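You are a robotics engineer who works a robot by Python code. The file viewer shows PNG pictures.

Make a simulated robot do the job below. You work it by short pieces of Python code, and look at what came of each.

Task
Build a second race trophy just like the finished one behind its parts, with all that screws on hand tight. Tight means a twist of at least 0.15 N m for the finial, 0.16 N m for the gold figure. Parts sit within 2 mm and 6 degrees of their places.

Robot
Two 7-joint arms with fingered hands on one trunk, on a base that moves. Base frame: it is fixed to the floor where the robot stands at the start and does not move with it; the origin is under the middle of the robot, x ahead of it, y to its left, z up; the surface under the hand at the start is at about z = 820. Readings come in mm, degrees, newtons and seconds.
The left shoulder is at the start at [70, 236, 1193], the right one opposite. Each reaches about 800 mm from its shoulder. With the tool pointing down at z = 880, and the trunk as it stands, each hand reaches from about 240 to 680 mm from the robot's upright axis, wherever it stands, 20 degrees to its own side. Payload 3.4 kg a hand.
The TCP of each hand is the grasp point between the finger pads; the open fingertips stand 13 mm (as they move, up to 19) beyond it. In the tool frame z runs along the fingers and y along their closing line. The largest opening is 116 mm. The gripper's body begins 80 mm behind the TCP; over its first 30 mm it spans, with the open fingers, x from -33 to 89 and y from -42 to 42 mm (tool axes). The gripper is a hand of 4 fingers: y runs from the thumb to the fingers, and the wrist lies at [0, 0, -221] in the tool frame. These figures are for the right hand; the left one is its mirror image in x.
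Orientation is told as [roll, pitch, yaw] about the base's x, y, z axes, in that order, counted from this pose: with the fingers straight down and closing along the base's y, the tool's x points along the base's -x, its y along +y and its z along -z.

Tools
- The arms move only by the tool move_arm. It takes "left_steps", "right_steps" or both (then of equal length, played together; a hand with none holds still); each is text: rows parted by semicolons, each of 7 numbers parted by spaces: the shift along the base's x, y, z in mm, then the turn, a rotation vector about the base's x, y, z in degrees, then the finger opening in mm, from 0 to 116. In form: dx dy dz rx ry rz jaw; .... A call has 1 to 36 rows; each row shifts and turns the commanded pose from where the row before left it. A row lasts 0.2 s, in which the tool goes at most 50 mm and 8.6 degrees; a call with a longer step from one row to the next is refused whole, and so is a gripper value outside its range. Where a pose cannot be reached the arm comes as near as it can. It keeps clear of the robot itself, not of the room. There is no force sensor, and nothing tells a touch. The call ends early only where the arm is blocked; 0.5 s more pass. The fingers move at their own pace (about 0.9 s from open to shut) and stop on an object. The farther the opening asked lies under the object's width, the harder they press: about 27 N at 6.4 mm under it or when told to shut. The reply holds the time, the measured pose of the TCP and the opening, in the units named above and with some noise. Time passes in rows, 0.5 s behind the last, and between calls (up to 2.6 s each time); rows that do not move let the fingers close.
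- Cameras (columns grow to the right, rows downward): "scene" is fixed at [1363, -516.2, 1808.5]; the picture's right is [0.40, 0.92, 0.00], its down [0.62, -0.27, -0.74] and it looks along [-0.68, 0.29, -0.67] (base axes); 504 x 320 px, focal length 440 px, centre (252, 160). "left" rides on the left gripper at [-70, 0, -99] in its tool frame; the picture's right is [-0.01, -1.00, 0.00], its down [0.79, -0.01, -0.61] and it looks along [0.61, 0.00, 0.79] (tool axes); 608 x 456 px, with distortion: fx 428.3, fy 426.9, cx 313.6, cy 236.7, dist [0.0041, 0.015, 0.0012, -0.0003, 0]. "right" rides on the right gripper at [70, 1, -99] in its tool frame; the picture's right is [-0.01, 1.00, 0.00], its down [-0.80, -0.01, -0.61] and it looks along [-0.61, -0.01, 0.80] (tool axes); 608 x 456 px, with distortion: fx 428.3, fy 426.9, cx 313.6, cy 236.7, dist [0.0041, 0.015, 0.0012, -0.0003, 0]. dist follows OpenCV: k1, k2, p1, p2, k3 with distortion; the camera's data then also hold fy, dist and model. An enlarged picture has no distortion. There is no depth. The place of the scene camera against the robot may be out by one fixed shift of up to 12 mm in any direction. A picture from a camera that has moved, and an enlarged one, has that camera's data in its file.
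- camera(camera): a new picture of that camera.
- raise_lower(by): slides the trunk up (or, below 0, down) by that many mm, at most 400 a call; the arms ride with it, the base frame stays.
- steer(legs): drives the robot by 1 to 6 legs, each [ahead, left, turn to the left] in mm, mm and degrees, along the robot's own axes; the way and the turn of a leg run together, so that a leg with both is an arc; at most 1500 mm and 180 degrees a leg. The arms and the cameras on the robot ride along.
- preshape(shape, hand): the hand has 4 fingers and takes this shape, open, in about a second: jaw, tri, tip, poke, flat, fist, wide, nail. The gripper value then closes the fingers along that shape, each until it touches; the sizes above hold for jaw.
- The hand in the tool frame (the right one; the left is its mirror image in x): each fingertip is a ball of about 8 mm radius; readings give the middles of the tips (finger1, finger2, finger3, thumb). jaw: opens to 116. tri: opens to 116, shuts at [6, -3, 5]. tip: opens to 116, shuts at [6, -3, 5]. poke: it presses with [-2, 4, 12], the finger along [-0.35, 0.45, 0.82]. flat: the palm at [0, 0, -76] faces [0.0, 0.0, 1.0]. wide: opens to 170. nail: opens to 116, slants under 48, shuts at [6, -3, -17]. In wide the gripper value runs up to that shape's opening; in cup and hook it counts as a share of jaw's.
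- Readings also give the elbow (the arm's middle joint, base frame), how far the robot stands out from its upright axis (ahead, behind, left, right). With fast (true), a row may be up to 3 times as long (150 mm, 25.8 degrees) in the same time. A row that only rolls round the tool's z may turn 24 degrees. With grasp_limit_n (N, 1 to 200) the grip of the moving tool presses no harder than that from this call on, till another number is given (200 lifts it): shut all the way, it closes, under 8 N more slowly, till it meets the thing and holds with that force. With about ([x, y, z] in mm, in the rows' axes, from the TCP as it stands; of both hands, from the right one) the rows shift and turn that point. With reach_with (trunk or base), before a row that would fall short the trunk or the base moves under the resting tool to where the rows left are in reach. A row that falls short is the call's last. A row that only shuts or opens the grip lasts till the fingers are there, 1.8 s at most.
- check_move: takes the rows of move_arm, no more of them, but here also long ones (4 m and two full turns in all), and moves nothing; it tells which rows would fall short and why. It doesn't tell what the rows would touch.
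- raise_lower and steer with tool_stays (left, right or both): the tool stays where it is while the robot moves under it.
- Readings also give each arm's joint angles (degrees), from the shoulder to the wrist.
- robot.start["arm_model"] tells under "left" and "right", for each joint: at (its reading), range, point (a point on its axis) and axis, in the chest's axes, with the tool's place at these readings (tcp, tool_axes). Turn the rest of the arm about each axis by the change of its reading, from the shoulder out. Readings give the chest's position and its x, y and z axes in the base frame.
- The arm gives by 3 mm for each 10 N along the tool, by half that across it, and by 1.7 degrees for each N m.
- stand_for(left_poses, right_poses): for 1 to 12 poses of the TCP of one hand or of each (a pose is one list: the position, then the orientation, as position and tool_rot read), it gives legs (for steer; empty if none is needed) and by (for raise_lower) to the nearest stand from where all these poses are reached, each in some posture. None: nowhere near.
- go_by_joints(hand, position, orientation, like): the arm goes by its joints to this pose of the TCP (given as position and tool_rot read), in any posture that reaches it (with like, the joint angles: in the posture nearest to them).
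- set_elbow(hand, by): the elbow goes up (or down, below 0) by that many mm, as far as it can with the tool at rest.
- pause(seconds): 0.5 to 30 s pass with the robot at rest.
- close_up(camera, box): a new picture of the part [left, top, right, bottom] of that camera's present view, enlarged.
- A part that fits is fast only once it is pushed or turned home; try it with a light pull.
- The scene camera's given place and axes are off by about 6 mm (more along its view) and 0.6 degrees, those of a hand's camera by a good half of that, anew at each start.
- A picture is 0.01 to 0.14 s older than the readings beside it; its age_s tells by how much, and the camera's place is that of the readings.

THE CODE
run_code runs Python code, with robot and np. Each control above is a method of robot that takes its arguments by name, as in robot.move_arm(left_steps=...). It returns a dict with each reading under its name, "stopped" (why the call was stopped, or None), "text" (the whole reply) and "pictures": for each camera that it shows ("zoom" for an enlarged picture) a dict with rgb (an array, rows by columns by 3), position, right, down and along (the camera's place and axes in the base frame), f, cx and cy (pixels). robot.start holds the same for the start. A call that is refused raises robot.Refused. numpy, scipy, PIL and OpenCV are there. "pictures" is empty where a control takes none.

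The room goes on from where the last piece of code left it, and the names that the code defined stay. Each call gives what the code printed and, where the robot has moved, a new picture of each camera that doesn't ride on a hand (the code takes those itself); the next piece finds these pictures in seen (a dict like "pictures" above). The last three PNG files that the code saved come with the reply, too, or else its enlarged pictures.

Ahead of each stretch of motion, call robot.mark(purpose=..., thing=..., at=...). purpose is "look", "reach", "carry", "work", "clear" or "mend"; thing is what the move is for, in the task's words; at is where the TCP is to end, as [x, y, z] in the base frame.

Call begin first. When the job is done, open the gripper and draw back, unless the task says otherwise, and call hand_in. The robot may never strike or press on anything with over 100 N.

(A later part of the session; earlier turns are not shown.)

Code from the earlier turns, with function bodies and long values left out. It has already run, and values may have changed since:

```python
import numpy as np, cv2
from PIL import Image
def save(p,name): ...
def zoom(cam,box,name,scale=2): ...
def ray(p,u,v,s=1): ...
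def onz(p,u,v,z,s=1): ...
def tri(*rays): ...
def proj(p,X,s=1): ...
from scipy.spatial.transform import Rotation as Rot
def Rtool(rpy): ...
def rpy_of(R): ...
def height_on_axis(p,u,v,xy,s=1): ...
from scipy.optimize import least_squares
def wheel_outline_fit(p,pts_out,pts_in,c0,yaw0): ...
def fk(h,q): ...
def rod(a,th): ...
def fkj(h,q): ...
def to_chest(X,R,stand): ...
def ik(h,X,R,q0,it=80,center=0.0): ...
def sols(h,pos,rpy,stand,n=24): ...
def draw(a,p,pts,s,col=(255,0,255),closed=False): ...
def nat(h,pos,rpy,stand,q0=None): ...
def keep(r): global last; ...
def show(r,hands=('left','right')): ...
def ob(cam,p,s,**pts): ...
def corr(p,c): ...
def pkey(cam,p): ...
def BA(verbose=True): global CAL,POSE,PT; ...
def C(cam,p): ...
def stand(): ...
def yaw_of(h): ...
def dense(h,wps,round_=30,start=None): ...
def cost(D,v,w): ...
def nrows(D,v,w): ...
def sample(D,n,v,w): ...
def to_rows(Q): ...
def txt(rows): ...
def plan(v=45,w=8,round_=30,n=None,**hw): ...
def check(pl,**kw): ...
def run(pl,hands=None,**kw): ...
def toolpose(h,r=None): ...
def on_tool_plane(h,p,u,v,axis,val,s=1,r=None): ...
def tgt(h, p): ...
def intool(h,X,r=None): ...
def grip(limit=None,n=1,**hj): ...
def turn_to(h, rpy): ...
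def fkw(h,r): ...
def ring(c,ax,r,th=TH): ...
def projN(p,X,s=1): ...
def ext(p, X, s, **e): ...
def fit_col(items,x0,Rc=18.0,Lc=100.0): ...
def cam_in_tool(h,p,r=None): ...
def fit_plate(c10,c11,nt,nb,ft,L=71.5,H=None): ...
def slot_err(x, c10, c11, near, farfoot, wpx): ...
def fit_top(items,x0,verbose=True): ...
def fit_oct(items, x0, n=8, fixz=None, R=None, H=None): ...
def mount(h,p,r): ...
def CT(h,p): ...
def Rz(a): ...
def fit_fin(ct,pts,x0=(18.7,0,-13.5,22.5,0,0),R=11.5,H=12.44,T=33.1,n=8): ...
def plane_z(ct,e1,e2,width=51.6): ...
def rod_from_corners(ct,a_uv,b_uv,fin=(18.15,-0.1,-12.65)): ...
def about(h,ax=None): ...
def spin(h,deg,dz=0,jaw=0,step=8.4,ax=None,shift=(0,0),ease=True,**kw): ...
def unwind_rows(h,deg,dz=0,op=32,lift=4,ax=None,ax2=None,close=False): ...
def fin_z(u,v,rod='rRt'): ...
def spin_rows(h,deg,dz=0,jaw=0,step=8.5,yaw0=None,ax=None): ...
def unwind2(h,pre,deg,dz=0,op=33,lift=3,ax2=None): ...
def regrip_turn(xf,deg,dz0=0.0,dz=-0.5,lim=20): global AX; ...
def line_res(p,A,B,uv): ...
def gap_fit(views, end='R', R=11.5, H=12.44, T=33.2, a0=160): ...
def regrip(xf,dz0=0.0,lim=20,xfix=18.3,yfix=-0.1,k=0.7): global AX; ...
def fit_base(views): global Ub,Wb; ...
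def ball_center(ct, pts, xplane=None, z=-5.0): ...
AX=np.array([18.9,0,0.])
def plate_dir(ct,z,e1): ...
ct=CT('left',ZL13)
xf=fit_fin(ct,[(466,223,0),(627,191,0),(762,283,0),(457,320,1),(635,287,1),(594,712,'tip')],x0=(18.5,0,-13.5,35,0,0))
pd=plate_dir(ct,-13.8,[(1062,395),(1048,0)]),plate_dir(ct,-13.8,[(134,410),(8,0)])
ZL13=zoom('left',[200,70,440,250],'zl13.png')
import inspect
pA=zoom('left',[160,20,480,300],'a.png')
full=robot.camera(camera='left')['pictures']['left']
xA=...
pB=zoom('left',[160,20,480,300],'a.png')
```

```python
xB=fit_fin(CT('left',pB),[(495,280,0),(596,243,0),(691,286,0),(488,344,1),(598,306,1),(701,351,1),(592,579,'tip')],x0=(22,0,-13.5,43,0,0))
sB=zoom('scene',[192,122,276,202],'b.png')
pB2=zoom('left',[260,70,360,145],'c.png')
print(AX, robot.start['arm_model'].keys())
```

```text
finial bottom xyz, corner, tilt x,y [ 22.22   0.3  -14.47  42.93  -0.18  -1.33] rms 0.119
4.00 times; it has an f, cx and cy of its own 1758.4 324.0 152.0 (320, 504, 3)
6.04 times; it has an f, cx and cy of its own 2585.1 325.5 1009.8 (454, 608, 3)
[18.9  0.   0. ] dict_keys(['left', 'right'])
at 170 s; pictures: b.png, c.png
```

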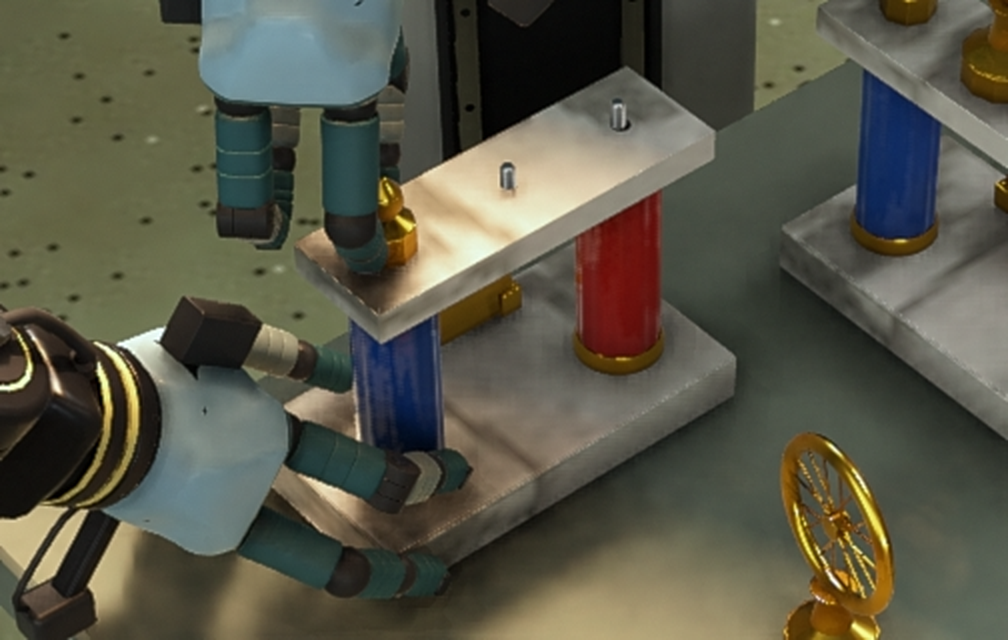

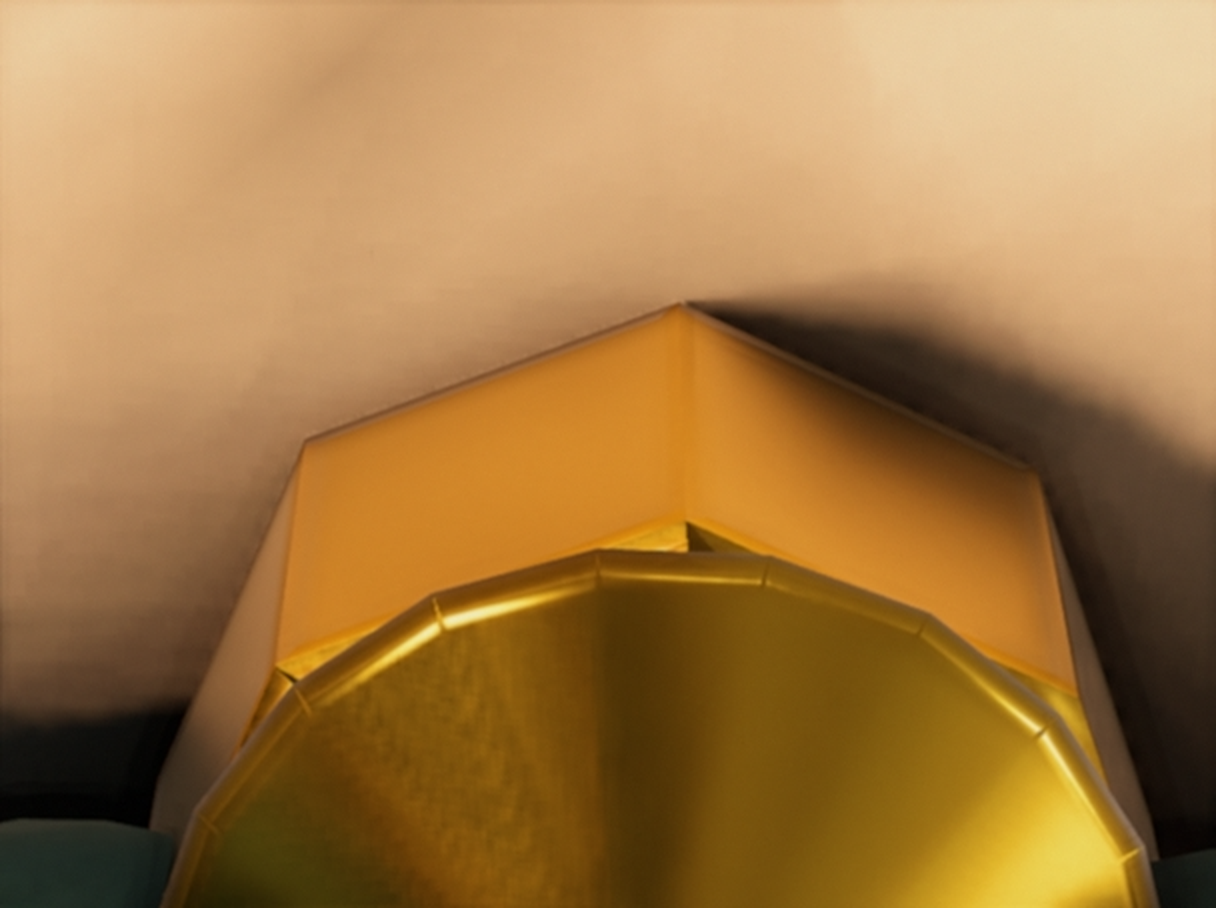

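```python
ctA=CT('left',pA); ctB=CT('left',pB)
dA=plate_dir(ctA,-13.3,[(905,340),(797,3)]); dB=plate_dir(ctB,-14.4,[(1003,353),(712,2)])
print('plate dir in hand',dA,dB,' finial vs plate',(xA[3]-dA)%45,(xB[3]-dB)%45)
robot.mark(purpose='work',thing='finial',at=[430,-233,969])
rows=np.vstack([[[0,0,0,0,0,0,30]],spin_rows('left',-24.6,0,jaw=30)])
run({'left':rows})
pC=zoom('left',[160,20,480,300],'a.png')
```

```text
plate dir in hand 24.089305327100526 44.17828574880505  finial vs plate 10.274355638643897 43.753820809178755
t 172.2 stopped: None | base [129.8, -20.8, -14.9] chest [134.6, -28.9, 1240.8]
  left [430.5, -233.7, 972.6] [0.3, 0.2, 37.7] open 30.9 q [97.0, -7.6, -103.6, 88.9, -82.5, 75.6, 57.5] 
     tips [[-19.8, 23.1, 4.9], [19.1, 23.2, 3.0], [18.8, -23.0, 4.9], [-18.6, -23.7, 3.5]]
   cmd left [ 430.4 -234.4  968.9] [ 0.   0.  37.9] meas-cmd [0.1 0.7 3.7]
1.62 times; it has an f, cx and cy of its own 693.0 293.5 351.6 (454, 608, 3)
at 172 s; pictures: scene, a.png
```

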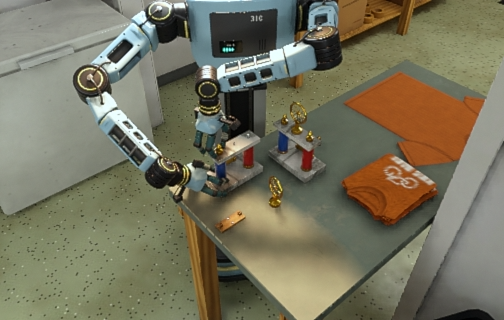

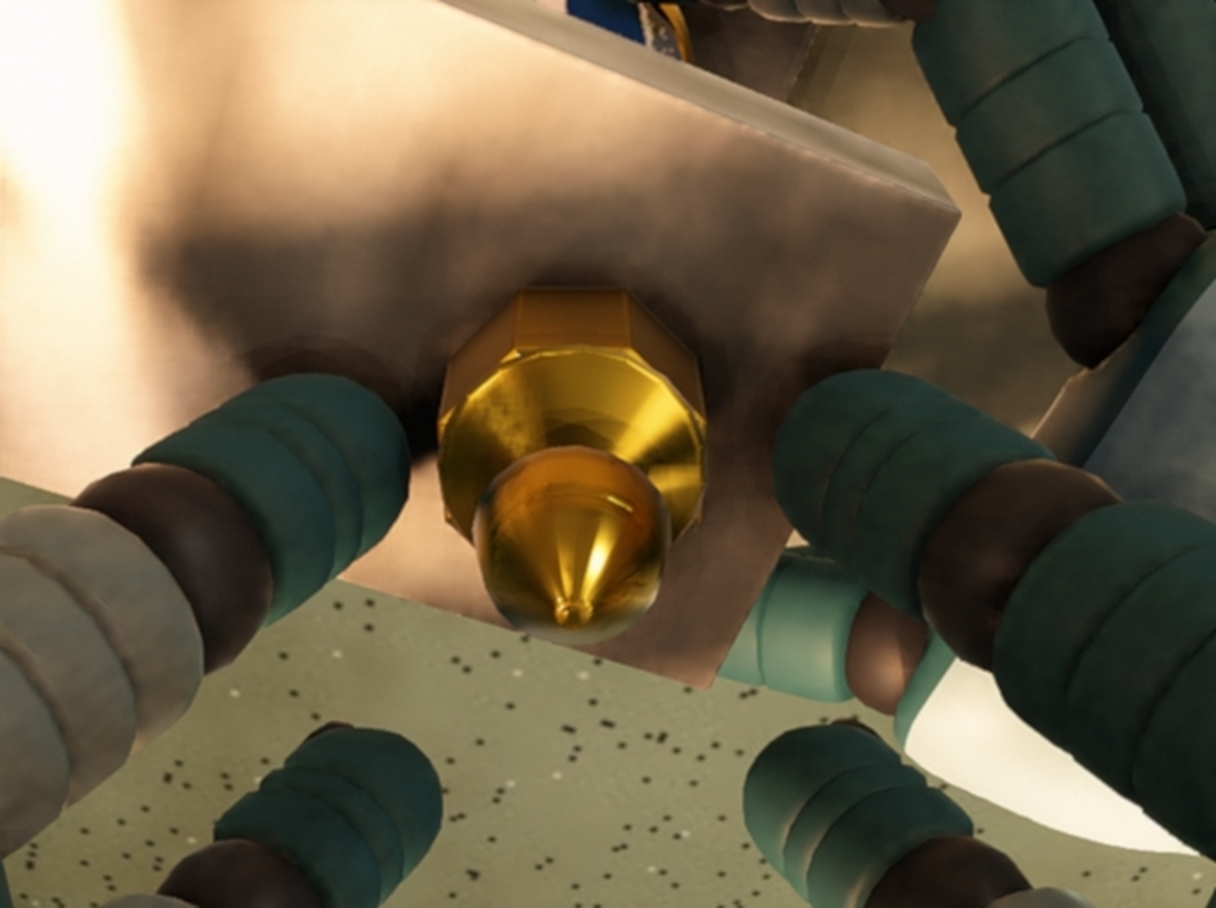

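```python
ctC=CT('left',pC)
xC=fit_fin(ctC,[(521,289,0),(626,290,0),(516,349,1),(630,348,1),(440,426,1),(705,425,1),(445,520,1),(701,520,1),(573,612,'tip')],x0=(19,0,-15,22.5,0,0))
dC=plate_dir(ctC,xC[2],[(960,213),(441,1)]); print(dC,(xC[3]-dC)%45)
```

```text
finial bottom xyz, corner, tilt x,y [ 19.3    1.76 -13.95  22.4   -0.03  -0.04] rms 0.074
69.2670616615712 43.13239435070582
at 172 s; pictures: none, as the robot has not moved
```

```python
d=Rz(yaw_of('left'))@np.array([0.8,1.7,0]); AX=np.array([18.6,0,0])
rows=np.vstack([[[d[0],d[1],0,0,0,0,26]],[[0,0,0,0,0,0,0]]*5])
run({'left':rows},grasp_limit_n=200)
pD=zoom('left',[160,20,480,300],'a.png')
```

```text
t 174.2 stopped: None | base [129.8, -20.9, -14.9] chest [134.0, -27.4, 1240.1]
  left [431.5, -234.3, 974.4] [-0.3, -0.1, 37.6] open 0.0 q [97.5, -7.3, -103.5, 89.5, -82.7, 75.7, 57.7] 
     tips [[-18.9, 20.0, 8.5], [18.8, 8.0, 6.5], [18.9, -7.9, 6.3], [-19.1, -14.6, 7.9]]
   cmd left [ 430.  -232.6  968.9] [ 0.   0.  37.9] meas-cmd [ 1.5 -1.7  5.5]
1.62 times; it has an f, cx and cy of its own 693.0 293.5 351.6 (454, 608, 3)
at 174 s; pictures: scene, a.png
```

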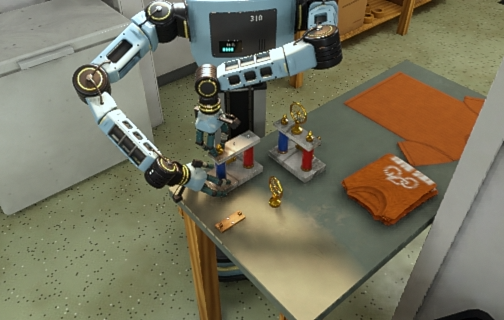

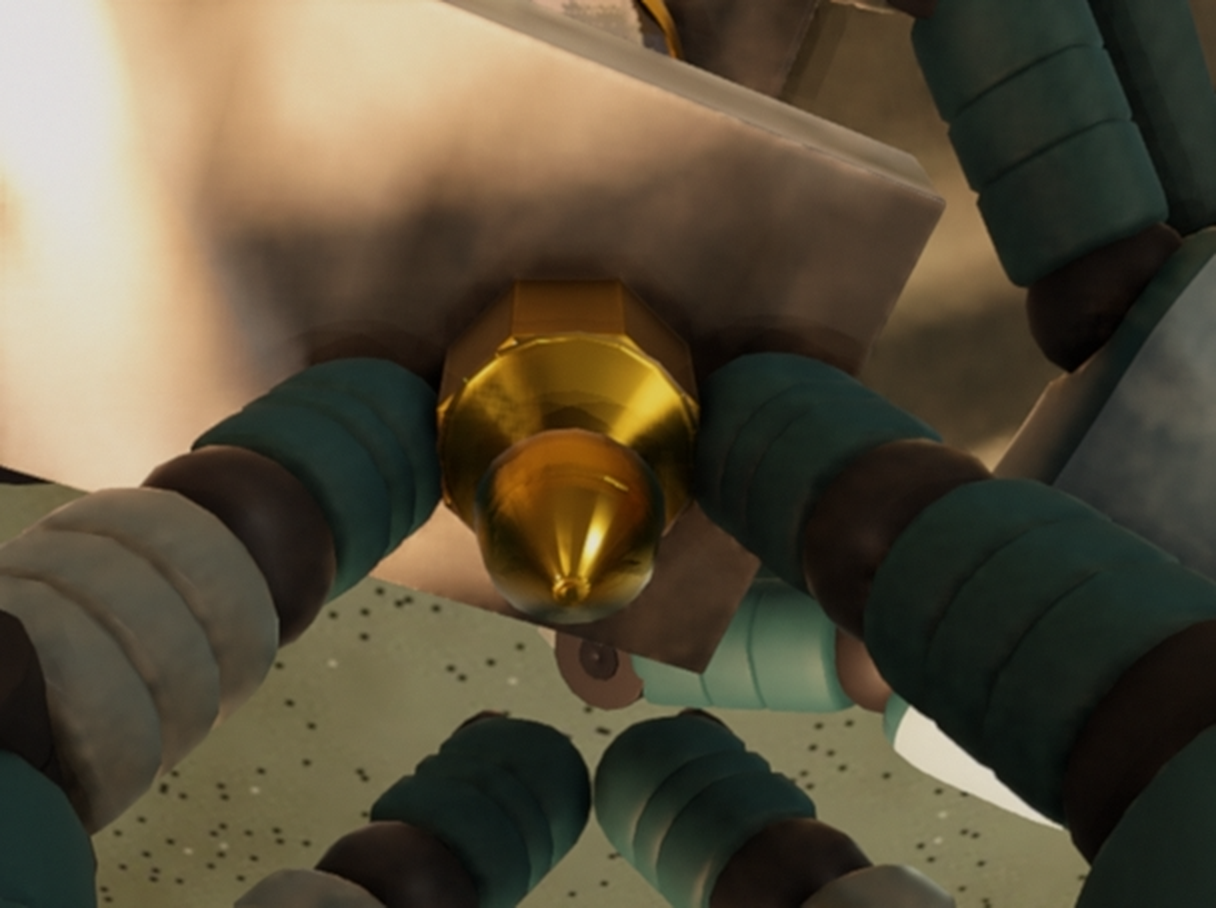

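```python
ctD=CT('left',pD)
xD=fit_fin(ctD,[(517,280,0),(620,281,0),(512,335,1),(625,334,1),(439,409,1),(698,408,1),(442,501,1),(694,501,1),(571,589,'tip')],x0=(19,0,-15,22.5,0,0))
dD=plate_dir(ctD,xD[2],[(944,204),(441,1)]); print(dD,(xD[3]-dD)%45)
print(last['text'])
pD2=zoom('left',[160,20,480,300],'a.png')
sD=zoom('scene',[196,120,256,170],'b.png')
```

```text
finial bottom xyz, corner, tilt x,y [ 18.92   2.26 -17.51  22.12   0.55   0.26] rms 0.107
69.50057656786045 42.61643467537223
clock: 174.2
left_position: [431.5, -234.3, 974.4]
left_tool_rot: [-0.3, -0.1, 37.6]
left_opening: 0.0
left_shape: tri
left_fingertips: [[-18.9, 20.0, 8.5], [18.8, 8.0, 6.5], [18.9, -7.9, 6.3], [-19.1, -14.6, 7.9]]
left_joint angles: [97.5, -7.3, -103.5, 89.5, -82.7, 75.7, 57.7]
left_elbow: [499.2, 54.0, 1268.1]
right_position: [438.2, -235.8, 850.1]
right_tool_rot: [-0.1, -52.0, 107.0]
right_opening: 82.5
right_shape: jaw
right_fingertips: [[19.7, 54.1, 4.5], [-19.2, 42.6, 5.4], [-19.1, -41.6, 5.4], [19.1, -53.4, 4.2]]
right_joint angles: [63.2, 51.9, -100.2, 90.2, -49.0, 62.0, -18.2]
right_elbow: [248.0, -506.2, 1149.0]
left joints allow a turn about the tool's z of: [230.0, -120.0]
trunk travel left (down, up): [-750.0, 190.0]
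robot x, y, heading: [129.8, -20.9, -14.9]
stands out: [490.0, 263.0, 292.0, 505.0]
chest position: [134.0, -27.4, 1240.1]
chest axes: [[0.966, -0.2587, -0.0026], [0.2587, 0.966, 0.0021], [0.0019, -0.0027, 1.0]]
1.62 times; it has an f, cx and cy of its own 693.0 293.5 351.6 (454, 608, 3)
6.40 times; it has an f, cx and cy of its own 2813.4 418.4 256.0 (320, 504, 3)
at 174 s; pictures: a.png, b.png
```

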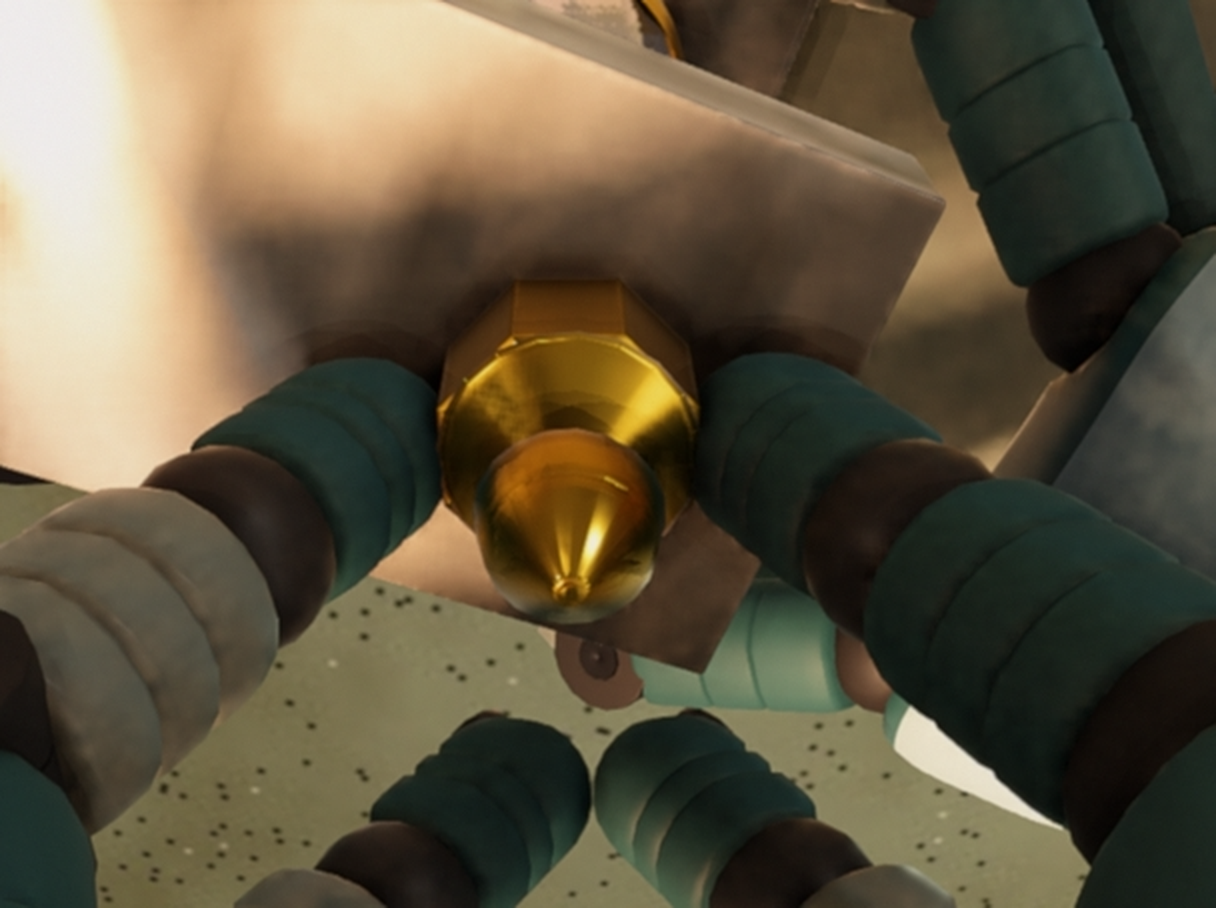

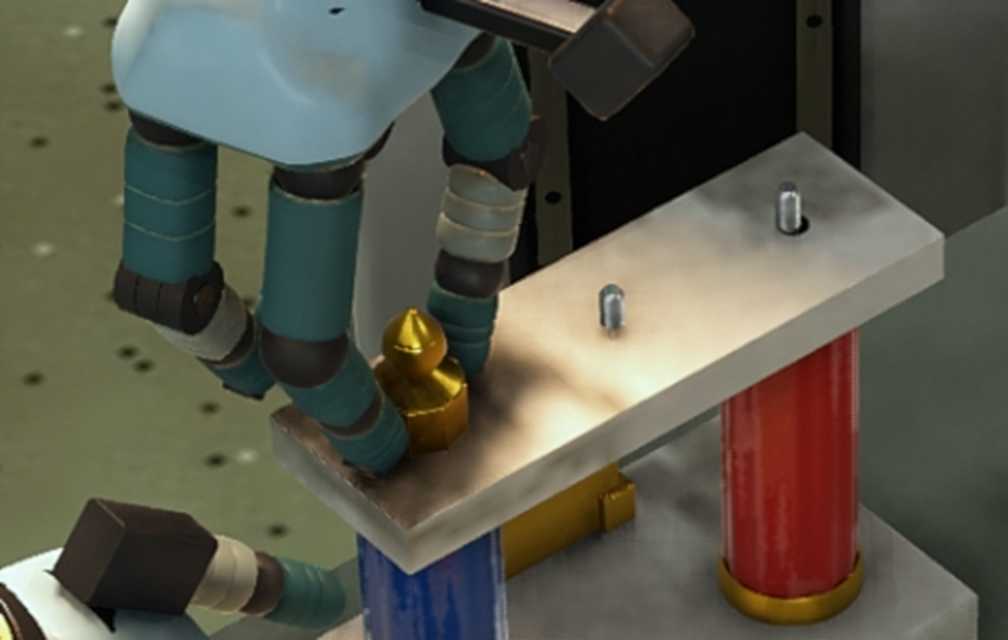

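```python
robot.mark(purpose='work',thing='finial',at=[430,-233,970])
run({'left':np.array([[0,0,1.3,0,0,0,26],[0,0,0,0,0,0,25]],float)})
pC=zoom('left',[160,20,480,300],'a.png')
```

```text
t 175.5 stopped: None | base [129.7, -20.8, -14.9] chest [134.3, -26.9, 1240.0]
  left [429.7, -233.2, 972.7] [0.2, 0.2, 37.6] open 26.1 q [97.1, -7.3, -103.6, 89.6, -82.5, 75.6, 57.8] 
     tips [[-18.9, 19.3, 3.3], [19.2, 21.3, 3.2], [18.6, -21.0, 4.0], [-19.6, -21.0, 3.8]]
   cmd left [ 430.  -232.6  970.2] [ 0.   0.  37.9] meas-cmd [-0.3 -0.6  2.5]
1.62 times; it has an f, cx and cy of its own 693.0 293.5 351.6 (454, 608, 3)
at 175 s; pictures: scene, a.png
```

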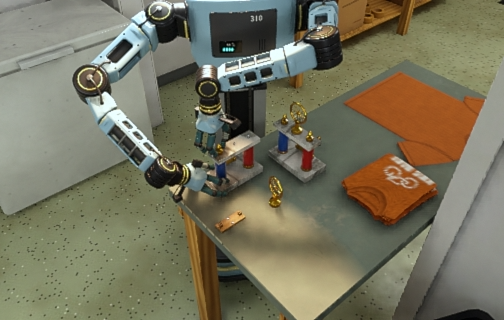

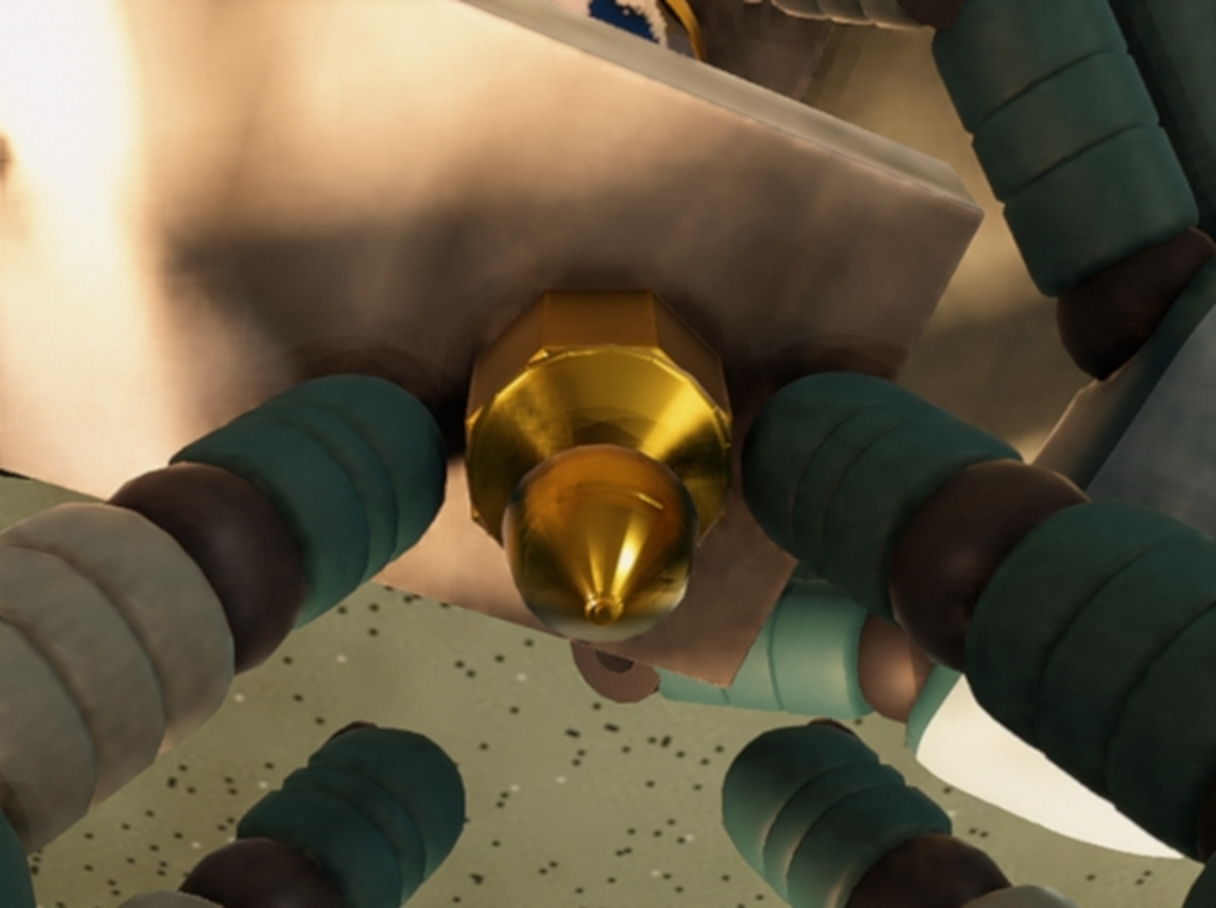

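```python
ctC=CT('left',pC)
xC=fit_fin(ctC,[(546,290,0),(651,291,0),(542,349,1),(657,348,1),(467,425,1),(732,424,1),(471,518,1),(726,517,1),(602,609,'tip')],x0=(19,0,-15,22.5,0,0))
dC=plate_dir(ctC,xC[2],[(983,213),(463,1)]); print(dC,(xC[3]-dC)%45)
grip(22,4,left=0)
pD=zoom('left',[160,20,480,300],'a.png')
```

```text
finial bottom xyz, corner, tilt x,y [ 18.99  -0.42 -14.67  22.66  -0.26   0.11] rms 0.082
69.37483033446485 43.288180939061746
t 177.1 stopped: None | base [129.8, -20.8, -14.9] chest [134.4, -28.1, 1239.6]
  left [429.8, -233.2, 972.3] [0.2, 0.2, 37.6] open 12.8 q [97.1, -7.3, -103.7, 89.6, -82.6, 75.6, 57.8] 
     tips [[-19.6, 17.1, 4.1], [19.3, 6.9, 5.1], [18.8, -5.5, 5.1], [-18.7, -17.0, 4.2]]
   cmd left [ 430.  -232.6  970.2] [ 0.   0.  37.9] meas-cmd [-0.2 -0.6  2.1]
1.62 times; it has an f, cx and cy of its own 693.0 293.5 351.6 (454, 608, 3)
at 177 s; pictures: scene, a.png
```

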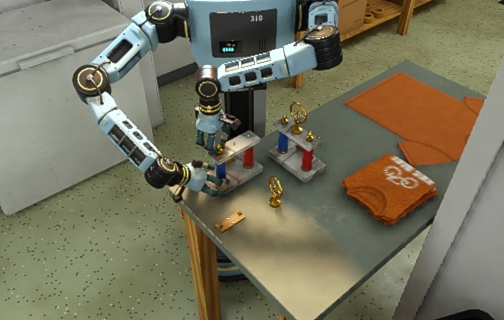

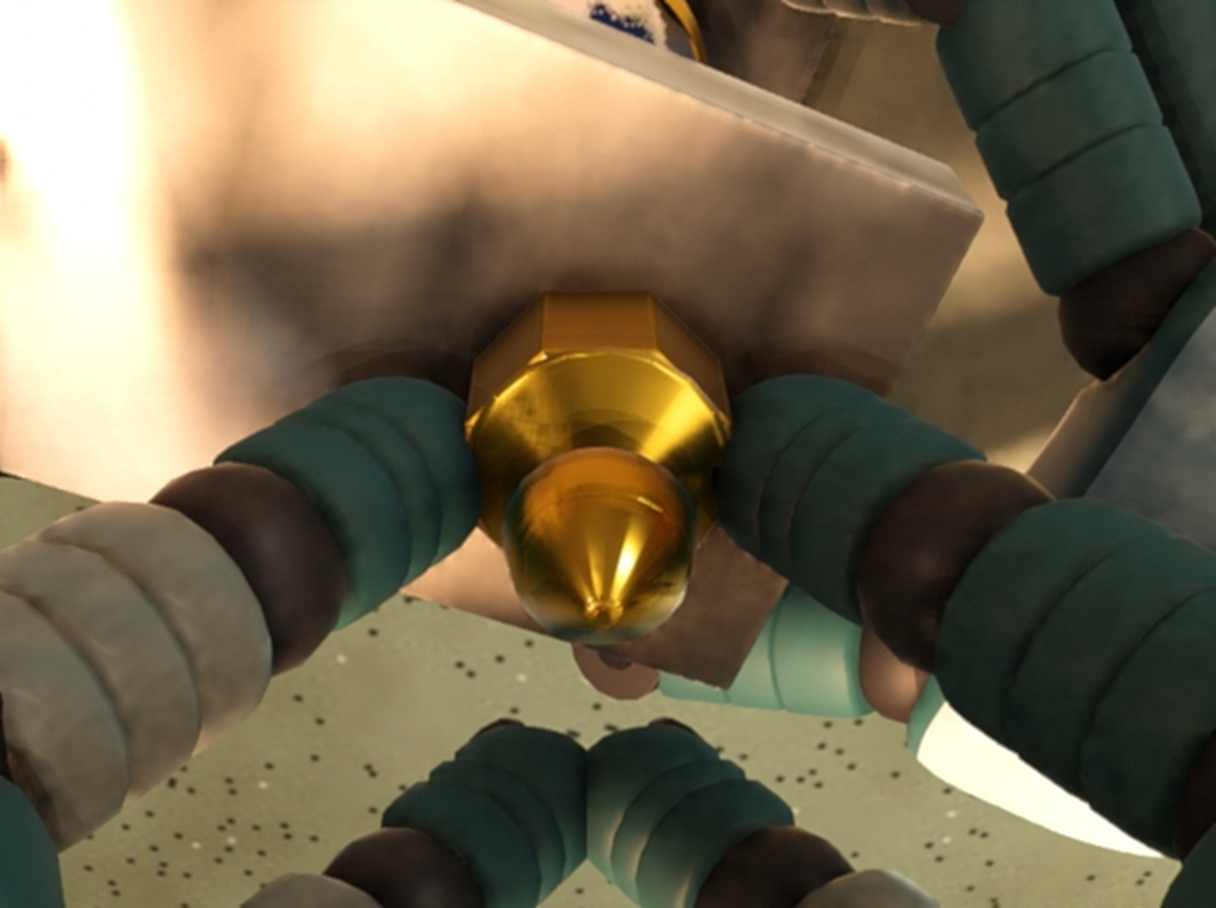

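```python
grip(200,3,left=0)
pE=zoom('left',[160,20,480,300],'a.png'); fE=robot.camera(camera='left')['pictures']['left']
AX=np.array([18.6,0,0])
r=spin('left',-16,jaw=0,step=5.5)
pF=zoom('left',[160,20,480,300],'b.png'); fF=robot.camera(camera='left')['pictures']['left']
```

```text
t 179.3 stopped: None | base [129.8, -20.8, -14.9] chest [134.7, -27.3, 1239.7]
  left [429.0, -233.1, 972.0] [0.3, 0.4, 37.7] open 12.9 q [97.1, -7.2, -103.6, 89.7, -82.5, 75.5, 57.8] 
     tips [[-20.1, 14.5, 3.9], [18.8, 5.7, 4.4], [18.9, -3.9, 3.8], [-19.0, -15.1, 2.9]]
   cmd left [ 430.  -232.6  970.2] [ 0.   0.  37.9] meas-cmd [-1.  -0.5  1.8]
1.62 times; it has an f, cx and cy of its own 693.0 293.5 351.6 (454, 608, 3)
t 180.7 stopped: None | base [129.8, -20.8, -14.9] chest [132.8, -28.5, 1239.1]
  left [426.0, -229.5, 972.6] [0.2, 0.0, 22.2] open 12.8 q [96.8, -6.3, -103.3, 91.4, -83.3, 75.9, 43.2] 
     tips [[-20.1, 14.5, 3.9], [18.8, 5.7, 4.4], [18.9, -3.9, 3.8], [-20.0, -16.0, 2.8]]
   cmd [ 427.4 -228.1  970.2] [ 0.   0.  21.9] meas-cmd [-1.4 -1.4  2.4]
1.62 times; it has an f, cx and cy of its own 693.0 293.5 351.6 (454, 608, 3)
at 181 s; pictures: scene, a.png, b.png
```

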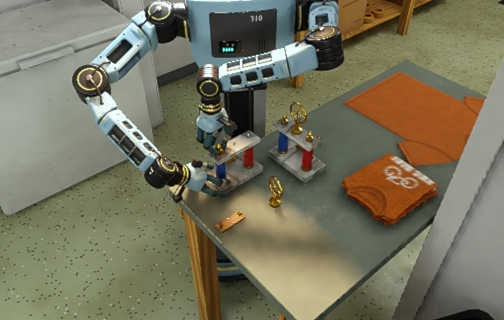

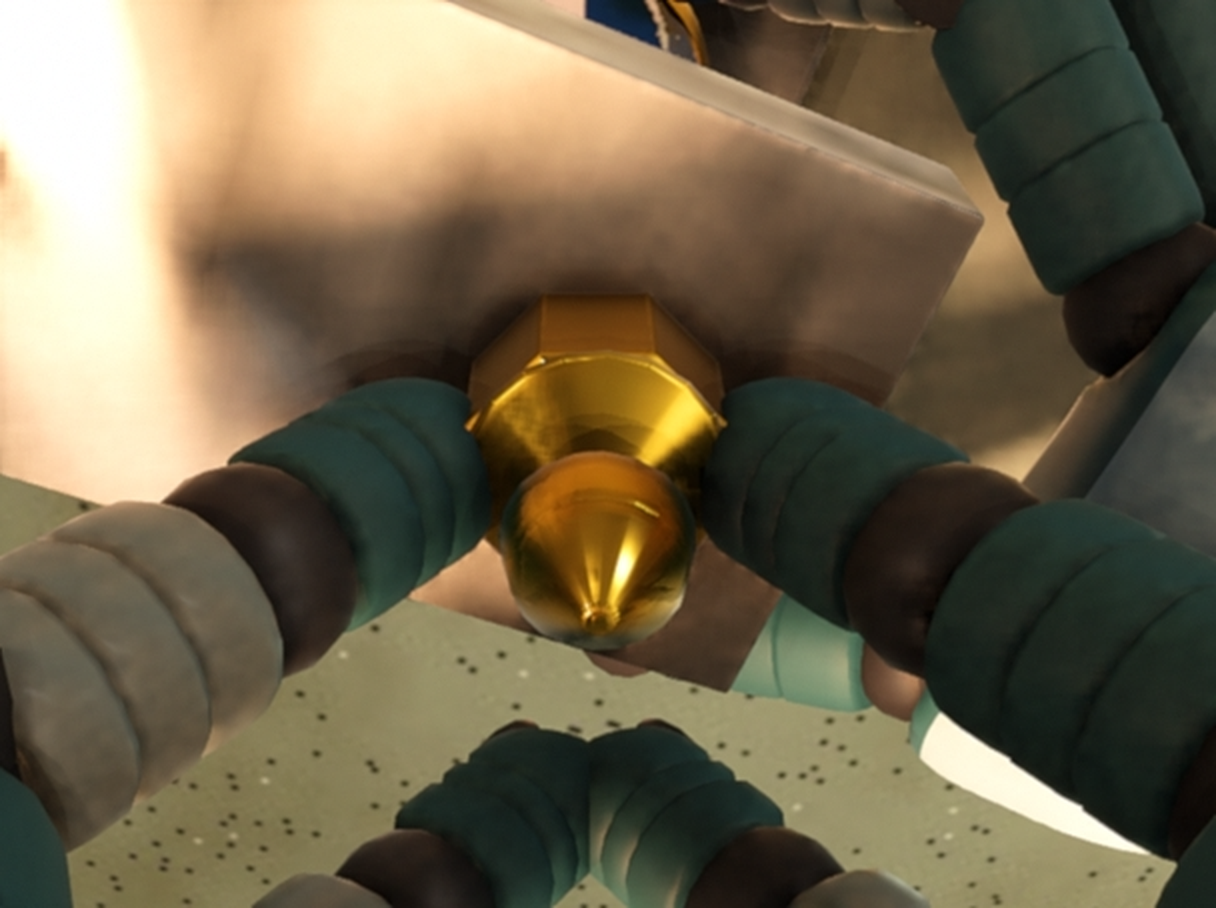

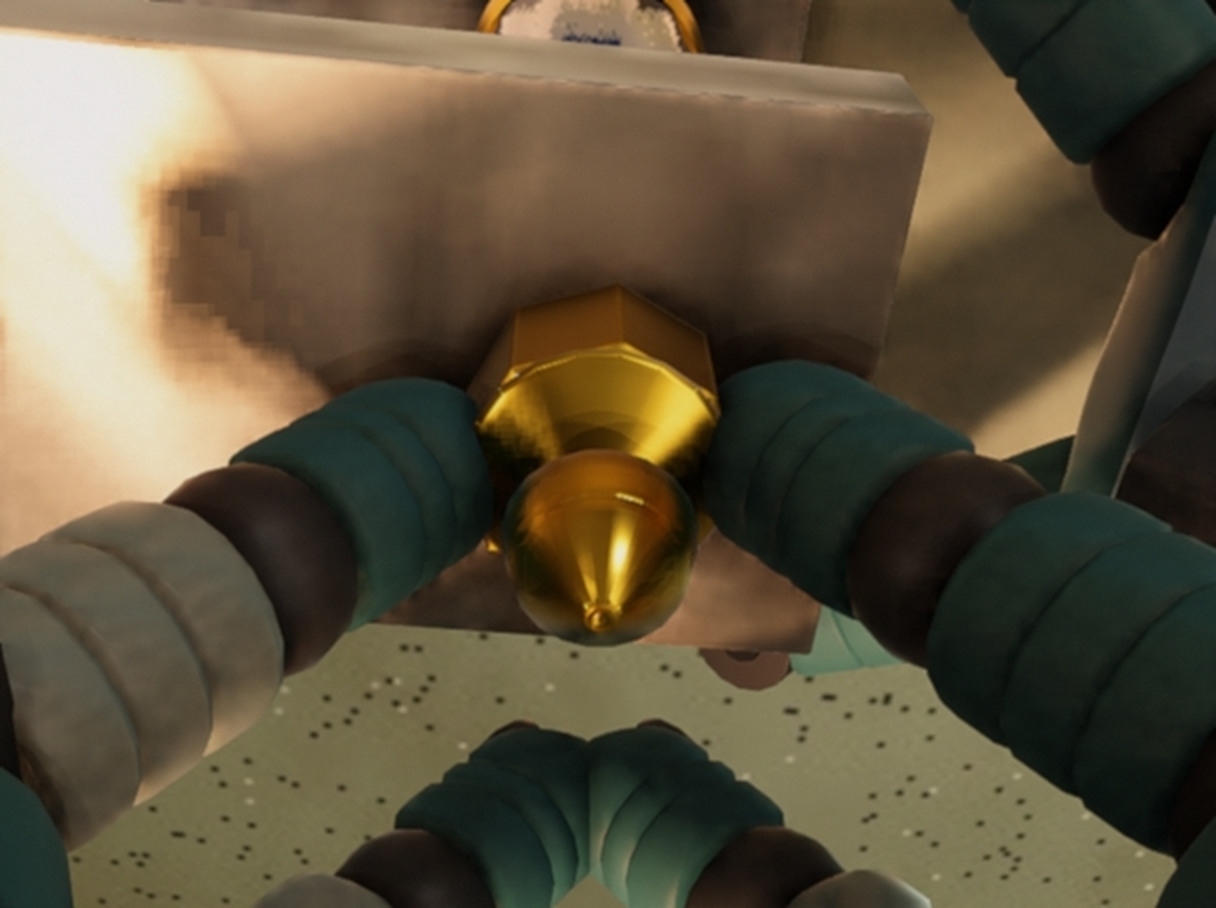

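```python
ctE=CT('left',pE); ctF=CT('left',pF)
xE=fit_fin(ctE,[(544,295,0),(650,295,0),(540,354,1),(655,353,1),(466,428,1),(598,616,'tip')],x0=(19,0,-15,22.5,0,0))
dE=plate_dir(ctE,xE[2],[(983,219),(446,1)]); print(dE,(xE[3]-dE)%45)
xF=fit_fin(ctF,[(517,308,0),(618,284,0),(707,335,0),(511,366,1),(622,342,1),(598,616,'tip')],x0=(19,0,-15,35,0,0))
dF=plate_dir(ctF,xF[2],[(932,116),(2,28)]); print(dF,(xF[3]-dF)%45)
print(plate_dir(ctF,xF[2],[(810,652),(380,623)]))
```

```text
finial bottom xyz, corner, tilt x,y [ 18.83  -0.4  -14.04  23.05  -0.68   0.22] rms 0.047
69.40295364535457 43.64419284038972
finial bottom xyz, corner, tilt x,y [ 19.4   -0.36 -13.2   36.35  -0.61   0.23] rms 0.06
84.95019945136173 41.40204546081935
85.17060951586159
at 181 s; pictures: none, as the robot has not moved
```

```python
import cv2
zb=[150,200,480,447]
L1=[robot.close_up(camera='left',box=zb)['pictures']['zoom'] for i in range(3)]
q1=np.array(last['left_joint angles'])
robot.mark(purpose='clear',thing='finial',at=[427,-228,970])
grip(None,1,left=31)
L2=[robot.close_up(camera='left',box=zb)['pictures']['zoom'] for i in range(3)]
pG=zoom('left',[160,20,480,300],'c.png')
m1=np.mean([p['rgb'] for p in L1],0).astype(np.uint8); m2=np.mean([p['rgb'] for p in L2],0).astype(np.uint8)
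Image.fromarray(m1).resize((1216,m1.shape[0]*2)).save('a.png'); Image.fromarray(m2).resize((1216,m1.shape[0]*2)).save('b.png')
```

```text
t 183.1 stopped: None | base [129.8, -20.8, -14.9] chest [134.6, -27.5, 1241.4]
  left [424.7, -227.7, 971.8] [0.2, 0.2, 21.8] open 30.0 q [96.8, -6.4, -103.3, 91.3, -83.3, 76.0, 42.9] 
     tips [[-19.4, 23.5, 4.9], [18.9, 23.2, 4.8], [19.3, -22.6, 4.7], [-19.3, -24.0, 4.7]]
   cmd left [ 427.4 -228.1  970.2] [ 0.   0.  21.9] meas-cmd [-2.7  0.4  1.6]
1.62 times; it has an f, cx and cy of its own 693.0 293.5 351.6 (454, 608, 3)
at 183 s; pictures: scene, c.png, a.png, b.png
```

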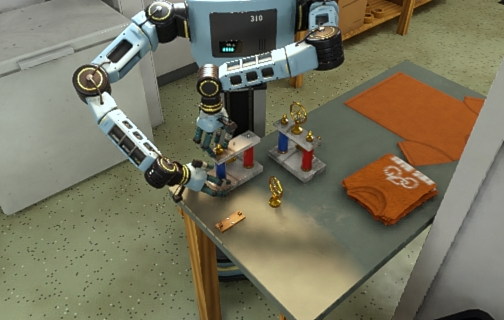

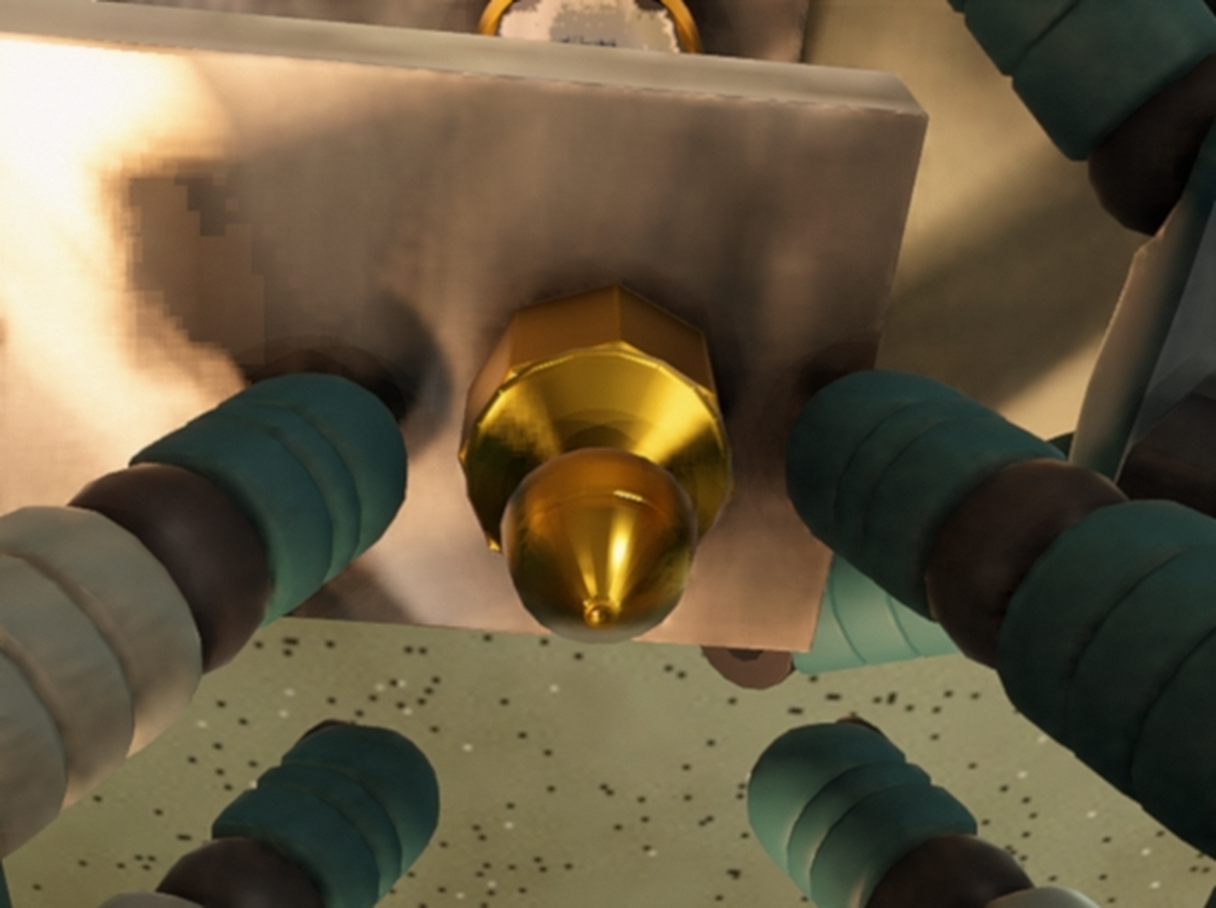

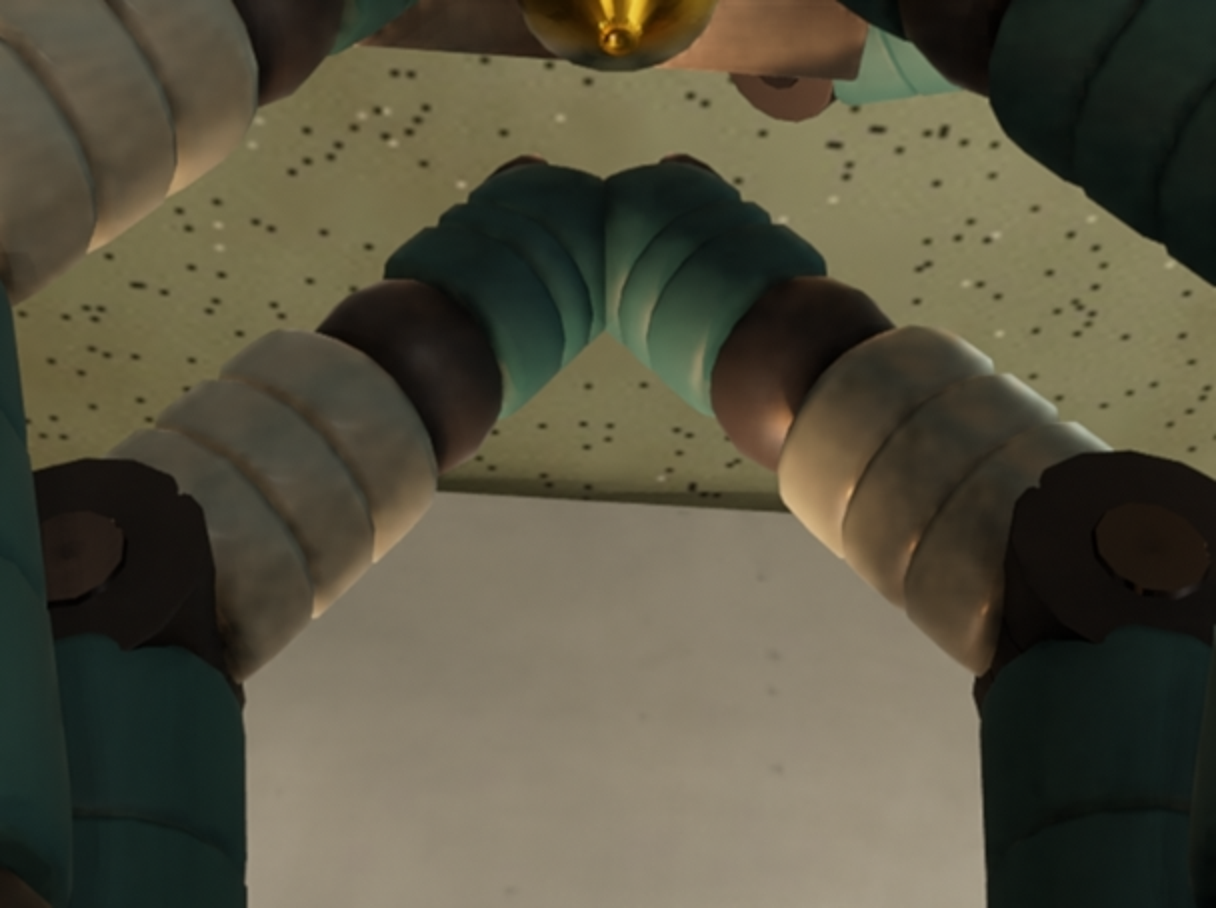

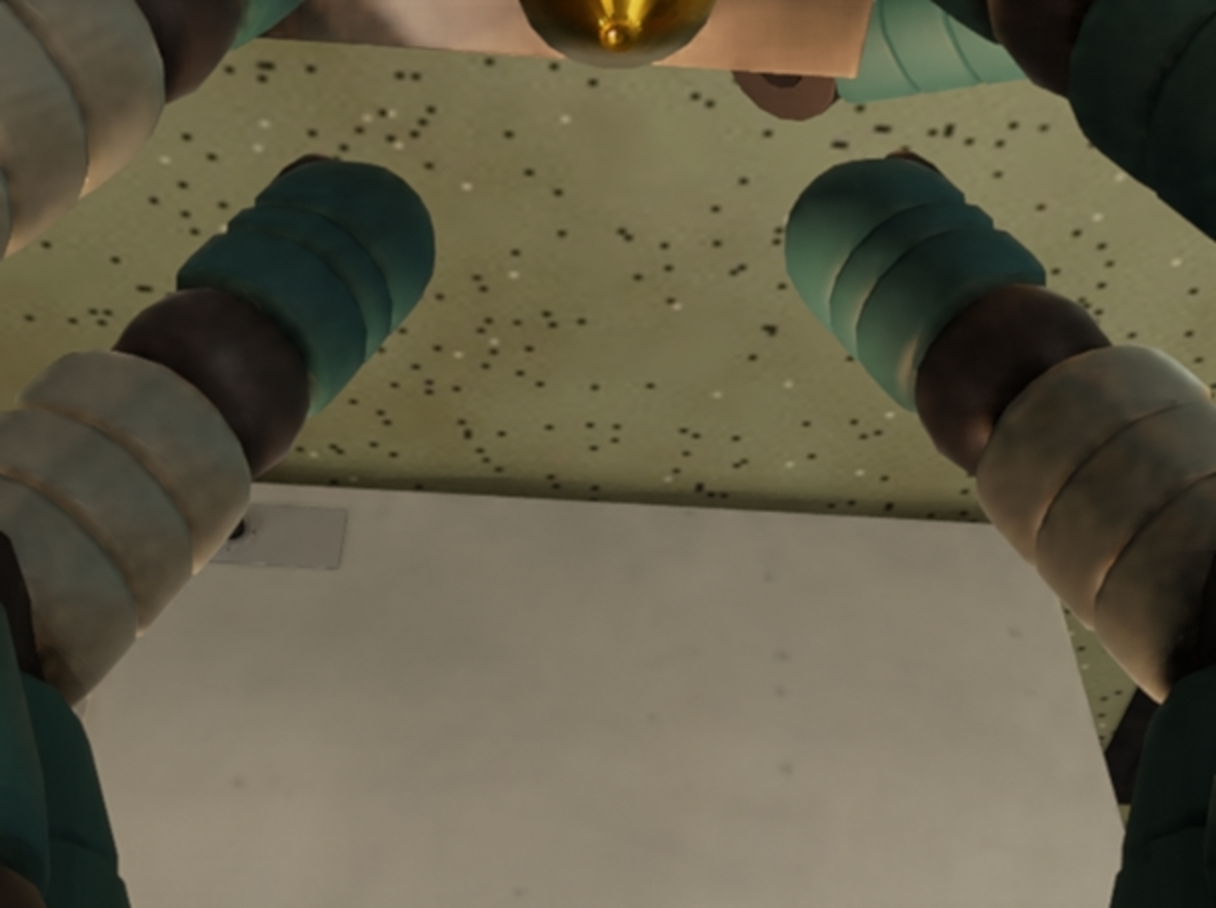

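```python
def springback(h,P1,P2,seeds=None,mask=None,s=2,win=15):
    g1=np.mean([cv2.cvtColor(p['rgb'],cv2.COLOR_RGB2GRAY) for p in P1],0); g2=np.mean([cv2.cvtColor(p['rgb'],cv2.COLOR_RGB2GRAY) for p in P2],0)
    def hp(g): 
        g=g.astype(np.float32); b=cv2.GaussianBlur(g,(0,0),5); return np.clip(128+300*(g-b)/(b+5),0,255).astype(np.uint8)
    a,b=hp(g1),hp(g2)
    pts=(np.array(seeds,np.float32)/s).reshape(-1,1,2)
    p2,st,er=cv2.calcOpticalFlowPyrLK(a,b,pts,None,winSize=(win,win),maxLevel=1)
    ct=CT(h,P1[0]); 
    def dirs(P): 
        v=np.array([ct['along']+np.array(ct['right'])*(u-ct['cx'])/ct['f']+np.array(ct['down'])*(w-ct['cy'])/ct['f'] for u,w in P.reshape(-1,2)]); return v/np.linalg.norm(v,axis=1)[:,None]
    A,B=dirs(pts),dirs(p2)
    r=least_squares(lambda x:(Rot.from_rotvec(x,degrees=True).apply(B)-A).ravel()*ct['f'],np.zeros(3),loss='soft_l1',f_scale=0.2)
    print('flow',(p2-pts).reshape(-1,2).round(1).tolist()); print('hand turned (hand axes, deg)',r.x.round(3),'rms px',np.sqrt(np.mean(r.fun**2)).round(2)); return r.x
springback('left',L1,L2,[(400,73),(418,116),(385,112),(504,132),(560,118),(697,99),(762,132),(877,129),(940,133),(595,433),(680,438),(695,490),(545,483),(1170,262),(1186,293),(97,310),(588,386),(644,385),(772,655),(776,768)])
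ctG=CT('left',pG)
xG=fit_fin(ctG,[(516,308,0),(617,283,0),(704,331,0),(509,366,1),(621,341,1),(459,458,1),(492,550,1),(597,612,'tip')],x0=(19,0,-15,35,0,0))
dG=plate_dir(ctG,xG[2],[(928,116),(2,32)]); print(dG,(xG[3]-dG)%45)
```

```text
flow [[2.5, 1.0], [2.5999999046325684, 1.0], [2.5999999046325684, 1.2000000476837158], [6.099999904632568, 12.300000190734863], [2.5, 0.6000000238418579], [2.4000000953674316, 0.20000000298023224], [2.5, 0.0], [2.5, -0.30000001192092896], [2.5999999046325684, -0.5], [3.4000000953674316, 0.5], [3.4000000953674316, 0.30000001192092896], [3.5, 0.20000000298023224], [3.700000047683716, 0.699999988079071], [-9.699999809265137, -27.5], [20.899999618530273, -21.5], [3.4000000953674316, 1.7999999523162842], [3.299999952316284, 0.5], [3.299999952316284, 0.4000000059604645], [4.099999904632568, 0.10000000149011612], [4.400000095367432, -0.10000000149011612]]
hand turned (hand axes, deg) [-0.07 -0.04 -0.4 ] rms px 4.95
finial bottom xyz, corner, tilt x,y [ 19.22  -0.53 -13.83  37.97  -0.84   0.32] rms 0.101
85.15468658329902 42.81494225263027
at 183 s; pictures: none, as the robot has not moved
```

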